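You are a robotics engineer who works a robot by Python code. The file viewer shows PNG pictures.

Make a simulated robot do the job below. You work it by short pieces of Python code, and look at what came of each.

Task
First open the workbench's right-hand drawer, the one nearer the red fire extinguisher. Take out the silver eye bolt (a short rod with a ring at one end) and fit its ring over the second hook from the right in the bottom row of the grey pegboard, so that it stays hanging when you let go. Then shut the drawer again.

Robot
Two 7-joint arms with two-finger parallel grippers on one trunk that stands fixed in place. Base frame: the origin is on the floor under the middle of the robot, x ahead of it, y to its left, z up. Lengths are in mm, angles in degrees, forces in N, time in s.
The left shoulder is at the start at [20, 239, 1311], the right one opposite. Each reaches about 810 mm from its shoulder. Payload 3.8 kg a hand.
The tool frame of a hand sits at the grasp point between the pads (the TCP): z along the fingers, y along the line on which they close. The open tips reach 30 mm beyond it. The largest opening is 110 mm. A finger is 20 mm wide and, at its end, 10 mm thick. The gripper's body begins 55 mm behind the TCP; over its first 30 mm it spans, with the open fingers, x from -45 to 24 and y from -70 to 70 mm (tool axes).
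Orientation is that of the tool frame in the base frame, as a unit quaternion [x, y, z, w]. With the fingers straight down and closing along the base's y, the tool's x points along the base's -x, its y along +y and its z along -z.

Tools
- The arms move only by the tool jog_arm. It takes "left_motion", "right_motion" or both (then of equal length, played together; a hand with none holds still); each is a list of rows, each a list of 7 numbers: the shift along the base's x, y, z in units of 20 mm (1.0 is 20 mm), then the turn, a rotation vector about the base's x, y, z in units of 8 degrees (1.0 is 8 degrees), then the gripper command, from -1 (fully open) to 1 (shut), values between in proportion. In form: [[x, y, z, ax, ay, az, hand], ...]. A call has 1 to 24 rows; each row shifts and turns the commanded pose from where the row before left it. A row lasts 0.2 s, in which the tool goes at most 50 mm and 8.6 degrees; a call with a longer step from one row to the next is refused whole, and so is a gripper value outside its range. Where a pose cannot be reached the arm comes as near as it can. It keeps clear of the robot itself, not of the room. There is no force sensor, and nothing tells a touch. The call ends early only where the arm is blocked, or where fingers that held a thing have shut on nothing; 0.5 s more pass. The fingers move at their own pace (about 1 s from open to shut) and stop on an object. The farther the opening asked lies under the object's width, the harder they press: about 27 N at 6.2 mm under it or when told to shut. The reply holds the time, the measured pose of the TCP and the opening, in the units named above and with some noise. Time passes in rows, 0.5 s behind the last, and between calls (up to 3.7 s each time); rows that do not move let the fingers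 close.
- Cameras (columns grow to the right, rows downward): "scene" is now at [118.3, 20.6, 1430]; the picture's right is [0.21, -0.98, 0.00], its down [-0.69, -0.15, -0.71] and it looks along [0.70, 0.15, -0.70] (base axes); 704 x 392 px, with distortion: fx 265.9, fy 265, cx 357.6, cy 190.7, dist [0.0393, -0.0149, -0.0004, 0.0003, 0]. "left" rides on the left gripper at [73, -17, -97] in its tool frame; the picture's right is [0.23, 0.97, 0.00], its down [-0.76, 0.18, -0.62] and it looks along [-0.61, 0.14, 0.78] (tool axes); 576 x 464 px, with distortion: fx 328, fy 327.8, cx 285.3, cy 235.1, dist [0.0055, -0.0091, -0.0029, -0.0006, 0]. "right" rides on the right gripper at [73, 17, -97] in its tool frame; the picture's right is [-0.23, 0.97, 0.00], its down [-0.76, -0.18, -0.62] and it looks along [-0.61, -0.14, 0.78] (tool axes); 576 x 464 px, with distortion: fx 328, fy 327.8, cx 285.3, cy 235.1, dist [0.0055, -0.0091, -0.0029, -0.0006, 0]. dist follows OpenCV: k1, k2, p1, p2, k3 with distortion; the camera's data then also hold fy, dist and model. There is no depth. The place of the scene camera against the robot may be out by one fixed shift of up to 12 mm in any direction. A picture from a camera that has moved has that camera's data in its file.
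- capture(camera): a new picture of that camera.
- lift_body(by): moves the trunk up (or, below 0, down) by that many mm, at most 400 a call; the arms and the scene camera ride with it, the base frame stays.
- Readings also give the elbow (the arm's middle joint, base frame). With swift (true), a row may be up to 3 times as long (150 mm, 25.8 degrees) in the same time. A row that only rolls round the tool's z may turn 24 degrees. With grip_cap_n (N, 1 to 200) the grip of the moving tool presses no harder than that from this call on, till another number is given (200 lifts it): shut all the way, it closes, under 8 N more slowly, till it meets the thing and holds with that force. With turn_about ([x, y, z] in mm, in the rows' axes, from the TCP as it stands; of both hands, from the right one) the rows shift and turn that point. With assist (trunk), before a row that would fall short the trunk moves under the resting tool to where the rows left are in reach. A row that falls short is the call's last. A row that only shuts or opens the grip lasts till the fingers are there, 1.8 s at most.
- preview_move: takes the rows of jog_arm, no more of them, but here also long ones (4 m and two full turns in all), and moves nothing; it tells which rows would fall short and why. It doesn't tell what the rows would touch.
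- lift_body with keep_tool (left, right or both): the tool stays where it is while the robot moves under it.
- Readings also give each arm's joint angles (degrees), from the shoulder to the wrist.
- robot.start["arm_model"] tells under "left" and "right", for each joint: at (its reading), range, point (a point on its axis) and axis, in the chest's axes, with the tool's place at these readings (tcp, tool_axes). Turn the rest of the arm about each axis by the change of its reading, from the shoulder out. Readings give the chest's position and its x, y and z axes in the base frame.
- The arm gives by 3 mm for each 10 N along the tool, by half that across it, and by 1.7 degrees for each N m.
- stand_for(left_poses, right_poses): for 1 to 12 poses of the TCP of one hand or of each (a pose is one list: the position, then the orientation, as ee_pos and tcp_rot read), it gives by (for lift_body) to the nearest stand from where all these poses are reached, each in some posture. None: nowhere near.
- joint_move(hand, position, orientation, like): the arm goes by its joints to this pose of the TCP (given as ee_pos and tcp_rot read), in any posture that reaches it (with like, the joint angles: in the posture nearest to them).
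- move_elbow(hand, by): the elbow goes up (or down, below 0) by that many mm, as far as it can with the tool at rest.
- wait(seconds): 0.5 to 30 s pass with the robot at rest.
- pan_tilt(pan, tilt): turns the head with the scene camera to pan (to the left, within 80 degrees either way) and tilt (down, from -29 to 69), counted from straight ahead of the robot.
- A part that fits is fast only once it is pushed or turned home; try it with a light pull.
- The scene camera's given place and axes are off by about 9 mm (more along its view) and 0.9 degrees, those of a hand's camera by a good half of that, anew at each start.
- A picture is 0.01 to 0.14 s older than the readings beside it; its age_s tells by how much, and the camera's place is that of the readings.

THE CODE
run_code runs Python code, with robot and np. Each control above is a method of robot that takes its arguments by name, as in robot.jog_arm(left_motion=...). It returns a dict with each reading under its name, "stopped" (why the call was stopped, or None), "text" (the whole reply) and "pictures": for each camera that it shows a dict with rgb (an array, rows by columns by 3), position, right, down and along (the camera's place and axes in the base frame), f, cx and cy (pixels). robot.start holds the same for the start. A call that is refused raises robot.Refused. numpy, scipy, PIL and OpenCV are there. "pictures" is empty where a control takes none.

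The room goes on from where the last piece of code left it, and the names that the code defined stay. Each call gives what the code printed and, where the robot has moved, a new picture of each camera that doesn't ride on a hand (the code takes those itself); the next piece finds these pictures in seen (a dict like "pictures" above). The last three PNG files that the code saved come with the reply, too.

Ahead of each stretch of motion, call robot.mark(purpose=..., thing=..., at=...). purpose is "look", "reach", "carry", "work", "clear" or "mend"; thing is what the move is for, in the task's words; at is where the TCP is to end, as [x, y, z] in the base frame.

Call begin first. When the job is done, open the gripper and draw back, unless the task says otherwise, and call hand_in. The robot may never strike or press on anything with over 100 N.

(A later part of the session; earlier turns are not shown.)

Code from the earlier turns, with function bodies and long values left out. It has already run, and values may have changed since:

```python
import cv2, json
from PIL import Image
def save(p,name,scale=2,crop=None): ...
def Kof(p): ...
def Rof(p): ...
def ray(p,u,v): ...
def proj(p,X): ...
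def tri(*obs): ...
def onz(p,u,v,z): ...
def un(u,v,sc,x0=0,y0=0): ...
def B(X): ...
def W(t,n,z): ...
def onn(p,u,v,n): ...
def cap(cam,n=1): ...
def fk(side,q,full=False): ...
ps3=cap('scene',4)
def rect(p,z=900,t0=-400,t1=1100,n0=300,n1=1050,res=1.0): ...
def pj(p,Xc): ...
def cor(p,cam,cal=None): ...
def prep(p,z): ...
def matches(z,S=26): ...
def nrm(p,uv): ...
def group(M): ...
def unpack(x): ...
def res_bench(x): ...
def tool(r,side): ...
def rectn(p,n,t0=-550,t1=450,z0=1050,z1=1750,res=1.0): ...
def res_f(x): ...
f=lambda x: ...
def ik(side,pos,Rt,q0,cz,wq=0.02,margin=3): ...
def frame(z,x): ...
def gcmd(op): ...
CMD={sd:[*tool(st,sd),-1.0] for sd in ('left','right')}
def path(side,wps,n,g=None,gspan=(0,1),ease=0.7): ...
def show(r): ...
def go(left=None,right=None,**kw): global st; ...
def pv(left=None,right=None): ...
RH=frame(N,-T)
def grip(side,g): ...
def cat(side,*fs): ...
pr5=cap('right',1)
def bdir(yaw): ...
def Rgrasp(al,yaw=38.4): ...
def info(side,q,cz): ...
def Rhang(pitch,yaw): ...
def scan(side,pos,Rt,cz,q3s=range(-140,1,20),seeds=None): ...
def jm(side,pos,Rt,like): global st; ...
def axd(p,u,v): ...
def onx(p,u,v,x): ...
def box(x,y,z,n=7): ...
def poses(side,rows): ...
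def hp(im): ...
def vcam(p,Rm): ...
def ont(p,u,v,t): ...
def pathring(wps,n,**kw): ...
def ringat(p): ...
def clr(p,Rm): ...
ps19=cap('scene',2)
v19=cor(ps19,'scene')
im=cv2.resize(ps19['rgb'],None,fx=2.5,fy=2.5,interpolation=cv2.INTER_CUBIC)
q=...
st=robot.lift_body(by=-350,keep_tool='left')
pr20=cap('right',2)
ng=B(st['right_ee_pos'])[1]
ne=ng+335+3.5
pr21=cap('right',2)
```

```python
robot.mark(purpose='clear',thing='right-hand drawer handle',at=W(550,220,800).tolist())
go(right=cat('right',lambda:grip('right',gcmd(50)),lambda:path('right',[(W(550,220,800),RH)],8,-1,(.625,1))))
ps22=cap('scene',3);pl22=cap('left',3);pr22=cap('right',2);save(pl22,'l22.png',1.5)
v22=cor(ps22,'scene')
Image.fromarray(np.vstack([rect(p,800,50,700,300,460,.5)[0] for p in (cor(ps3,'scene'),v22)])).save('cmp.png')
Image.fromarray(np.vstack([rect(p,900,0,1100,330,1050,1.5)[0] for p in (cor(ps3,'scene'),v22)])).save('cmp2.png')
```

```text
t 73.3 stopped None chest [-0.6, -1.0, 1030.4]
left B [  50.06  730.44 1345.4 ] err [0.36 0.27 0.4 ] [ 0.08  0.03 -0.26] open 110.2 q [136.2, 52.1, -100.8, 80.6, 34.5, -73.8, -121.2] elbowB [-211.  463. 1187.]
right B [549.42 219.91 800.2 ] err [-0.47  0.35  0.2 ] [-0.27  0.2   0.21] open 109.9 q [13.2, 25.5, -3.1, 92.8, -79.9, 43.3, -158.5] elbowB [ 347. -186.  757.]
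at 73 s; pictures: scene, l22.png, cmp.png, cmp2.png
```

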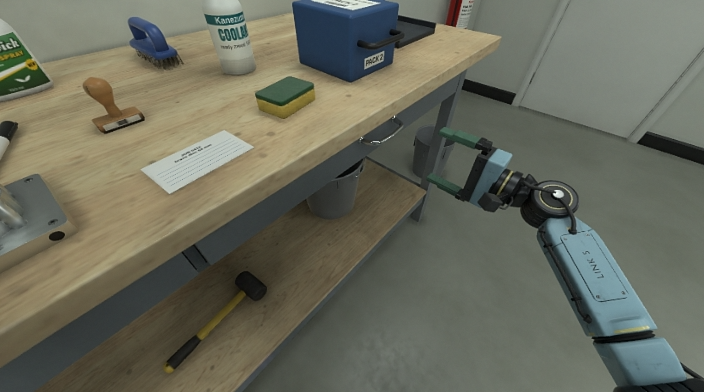

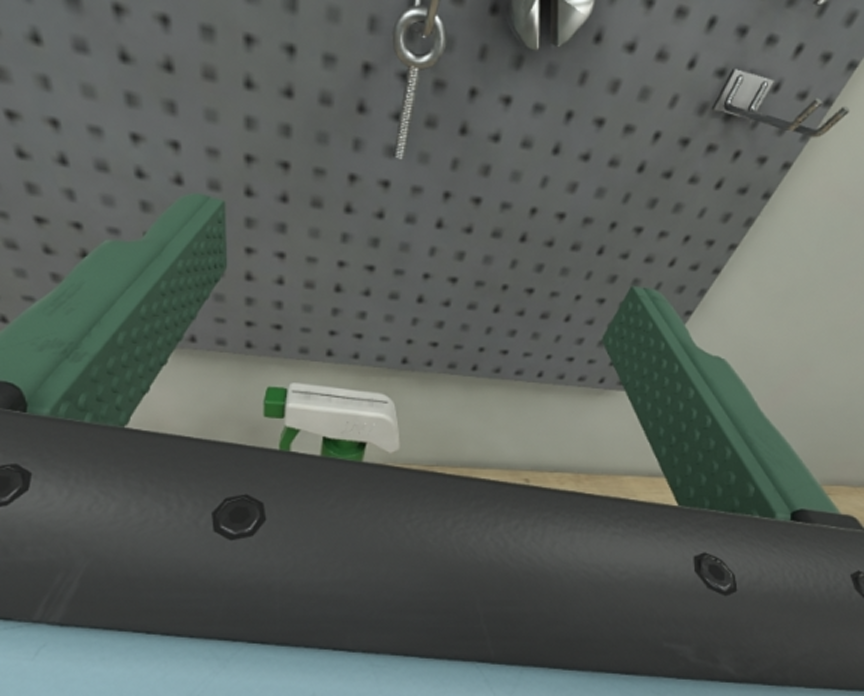

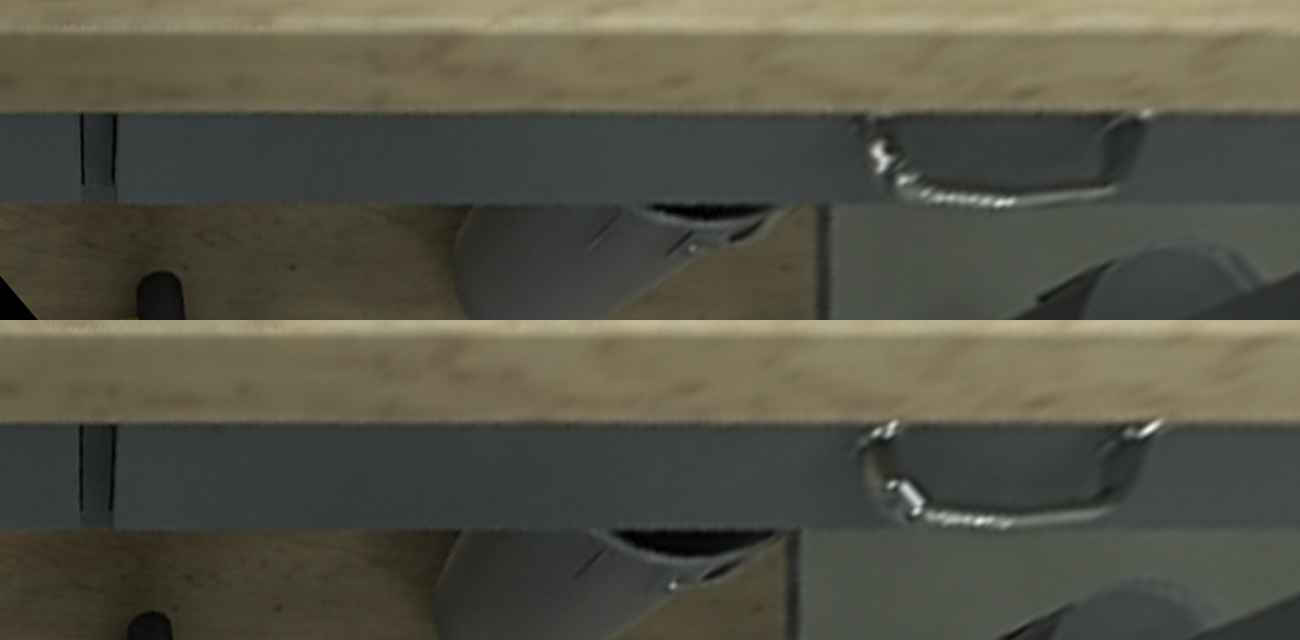

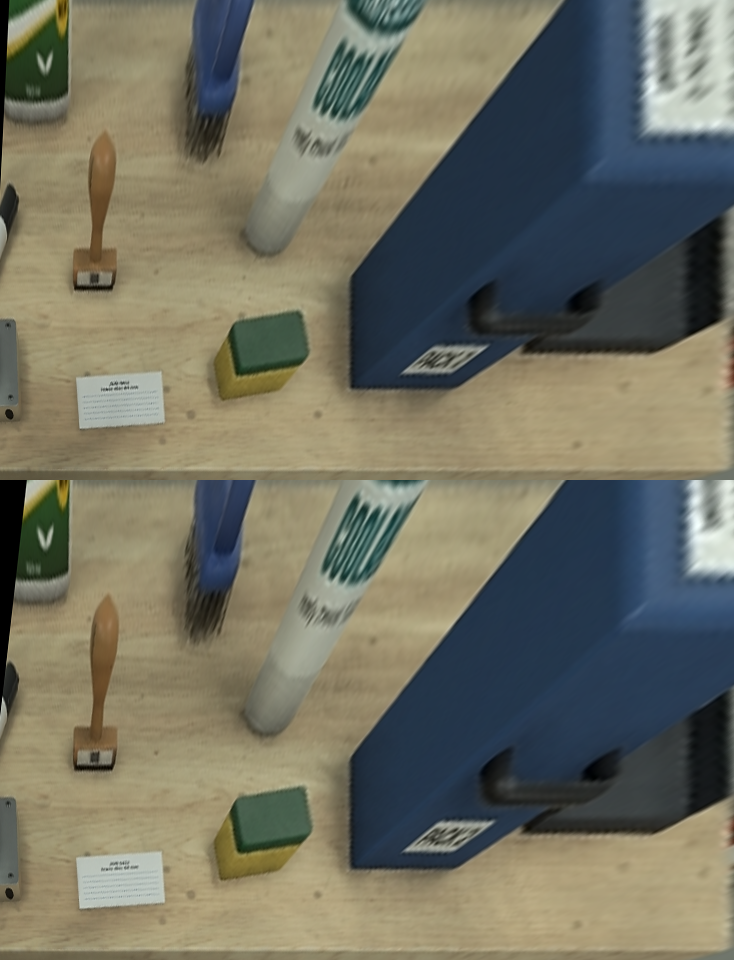

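Request:
hand_in()

```text
Handed in.
```

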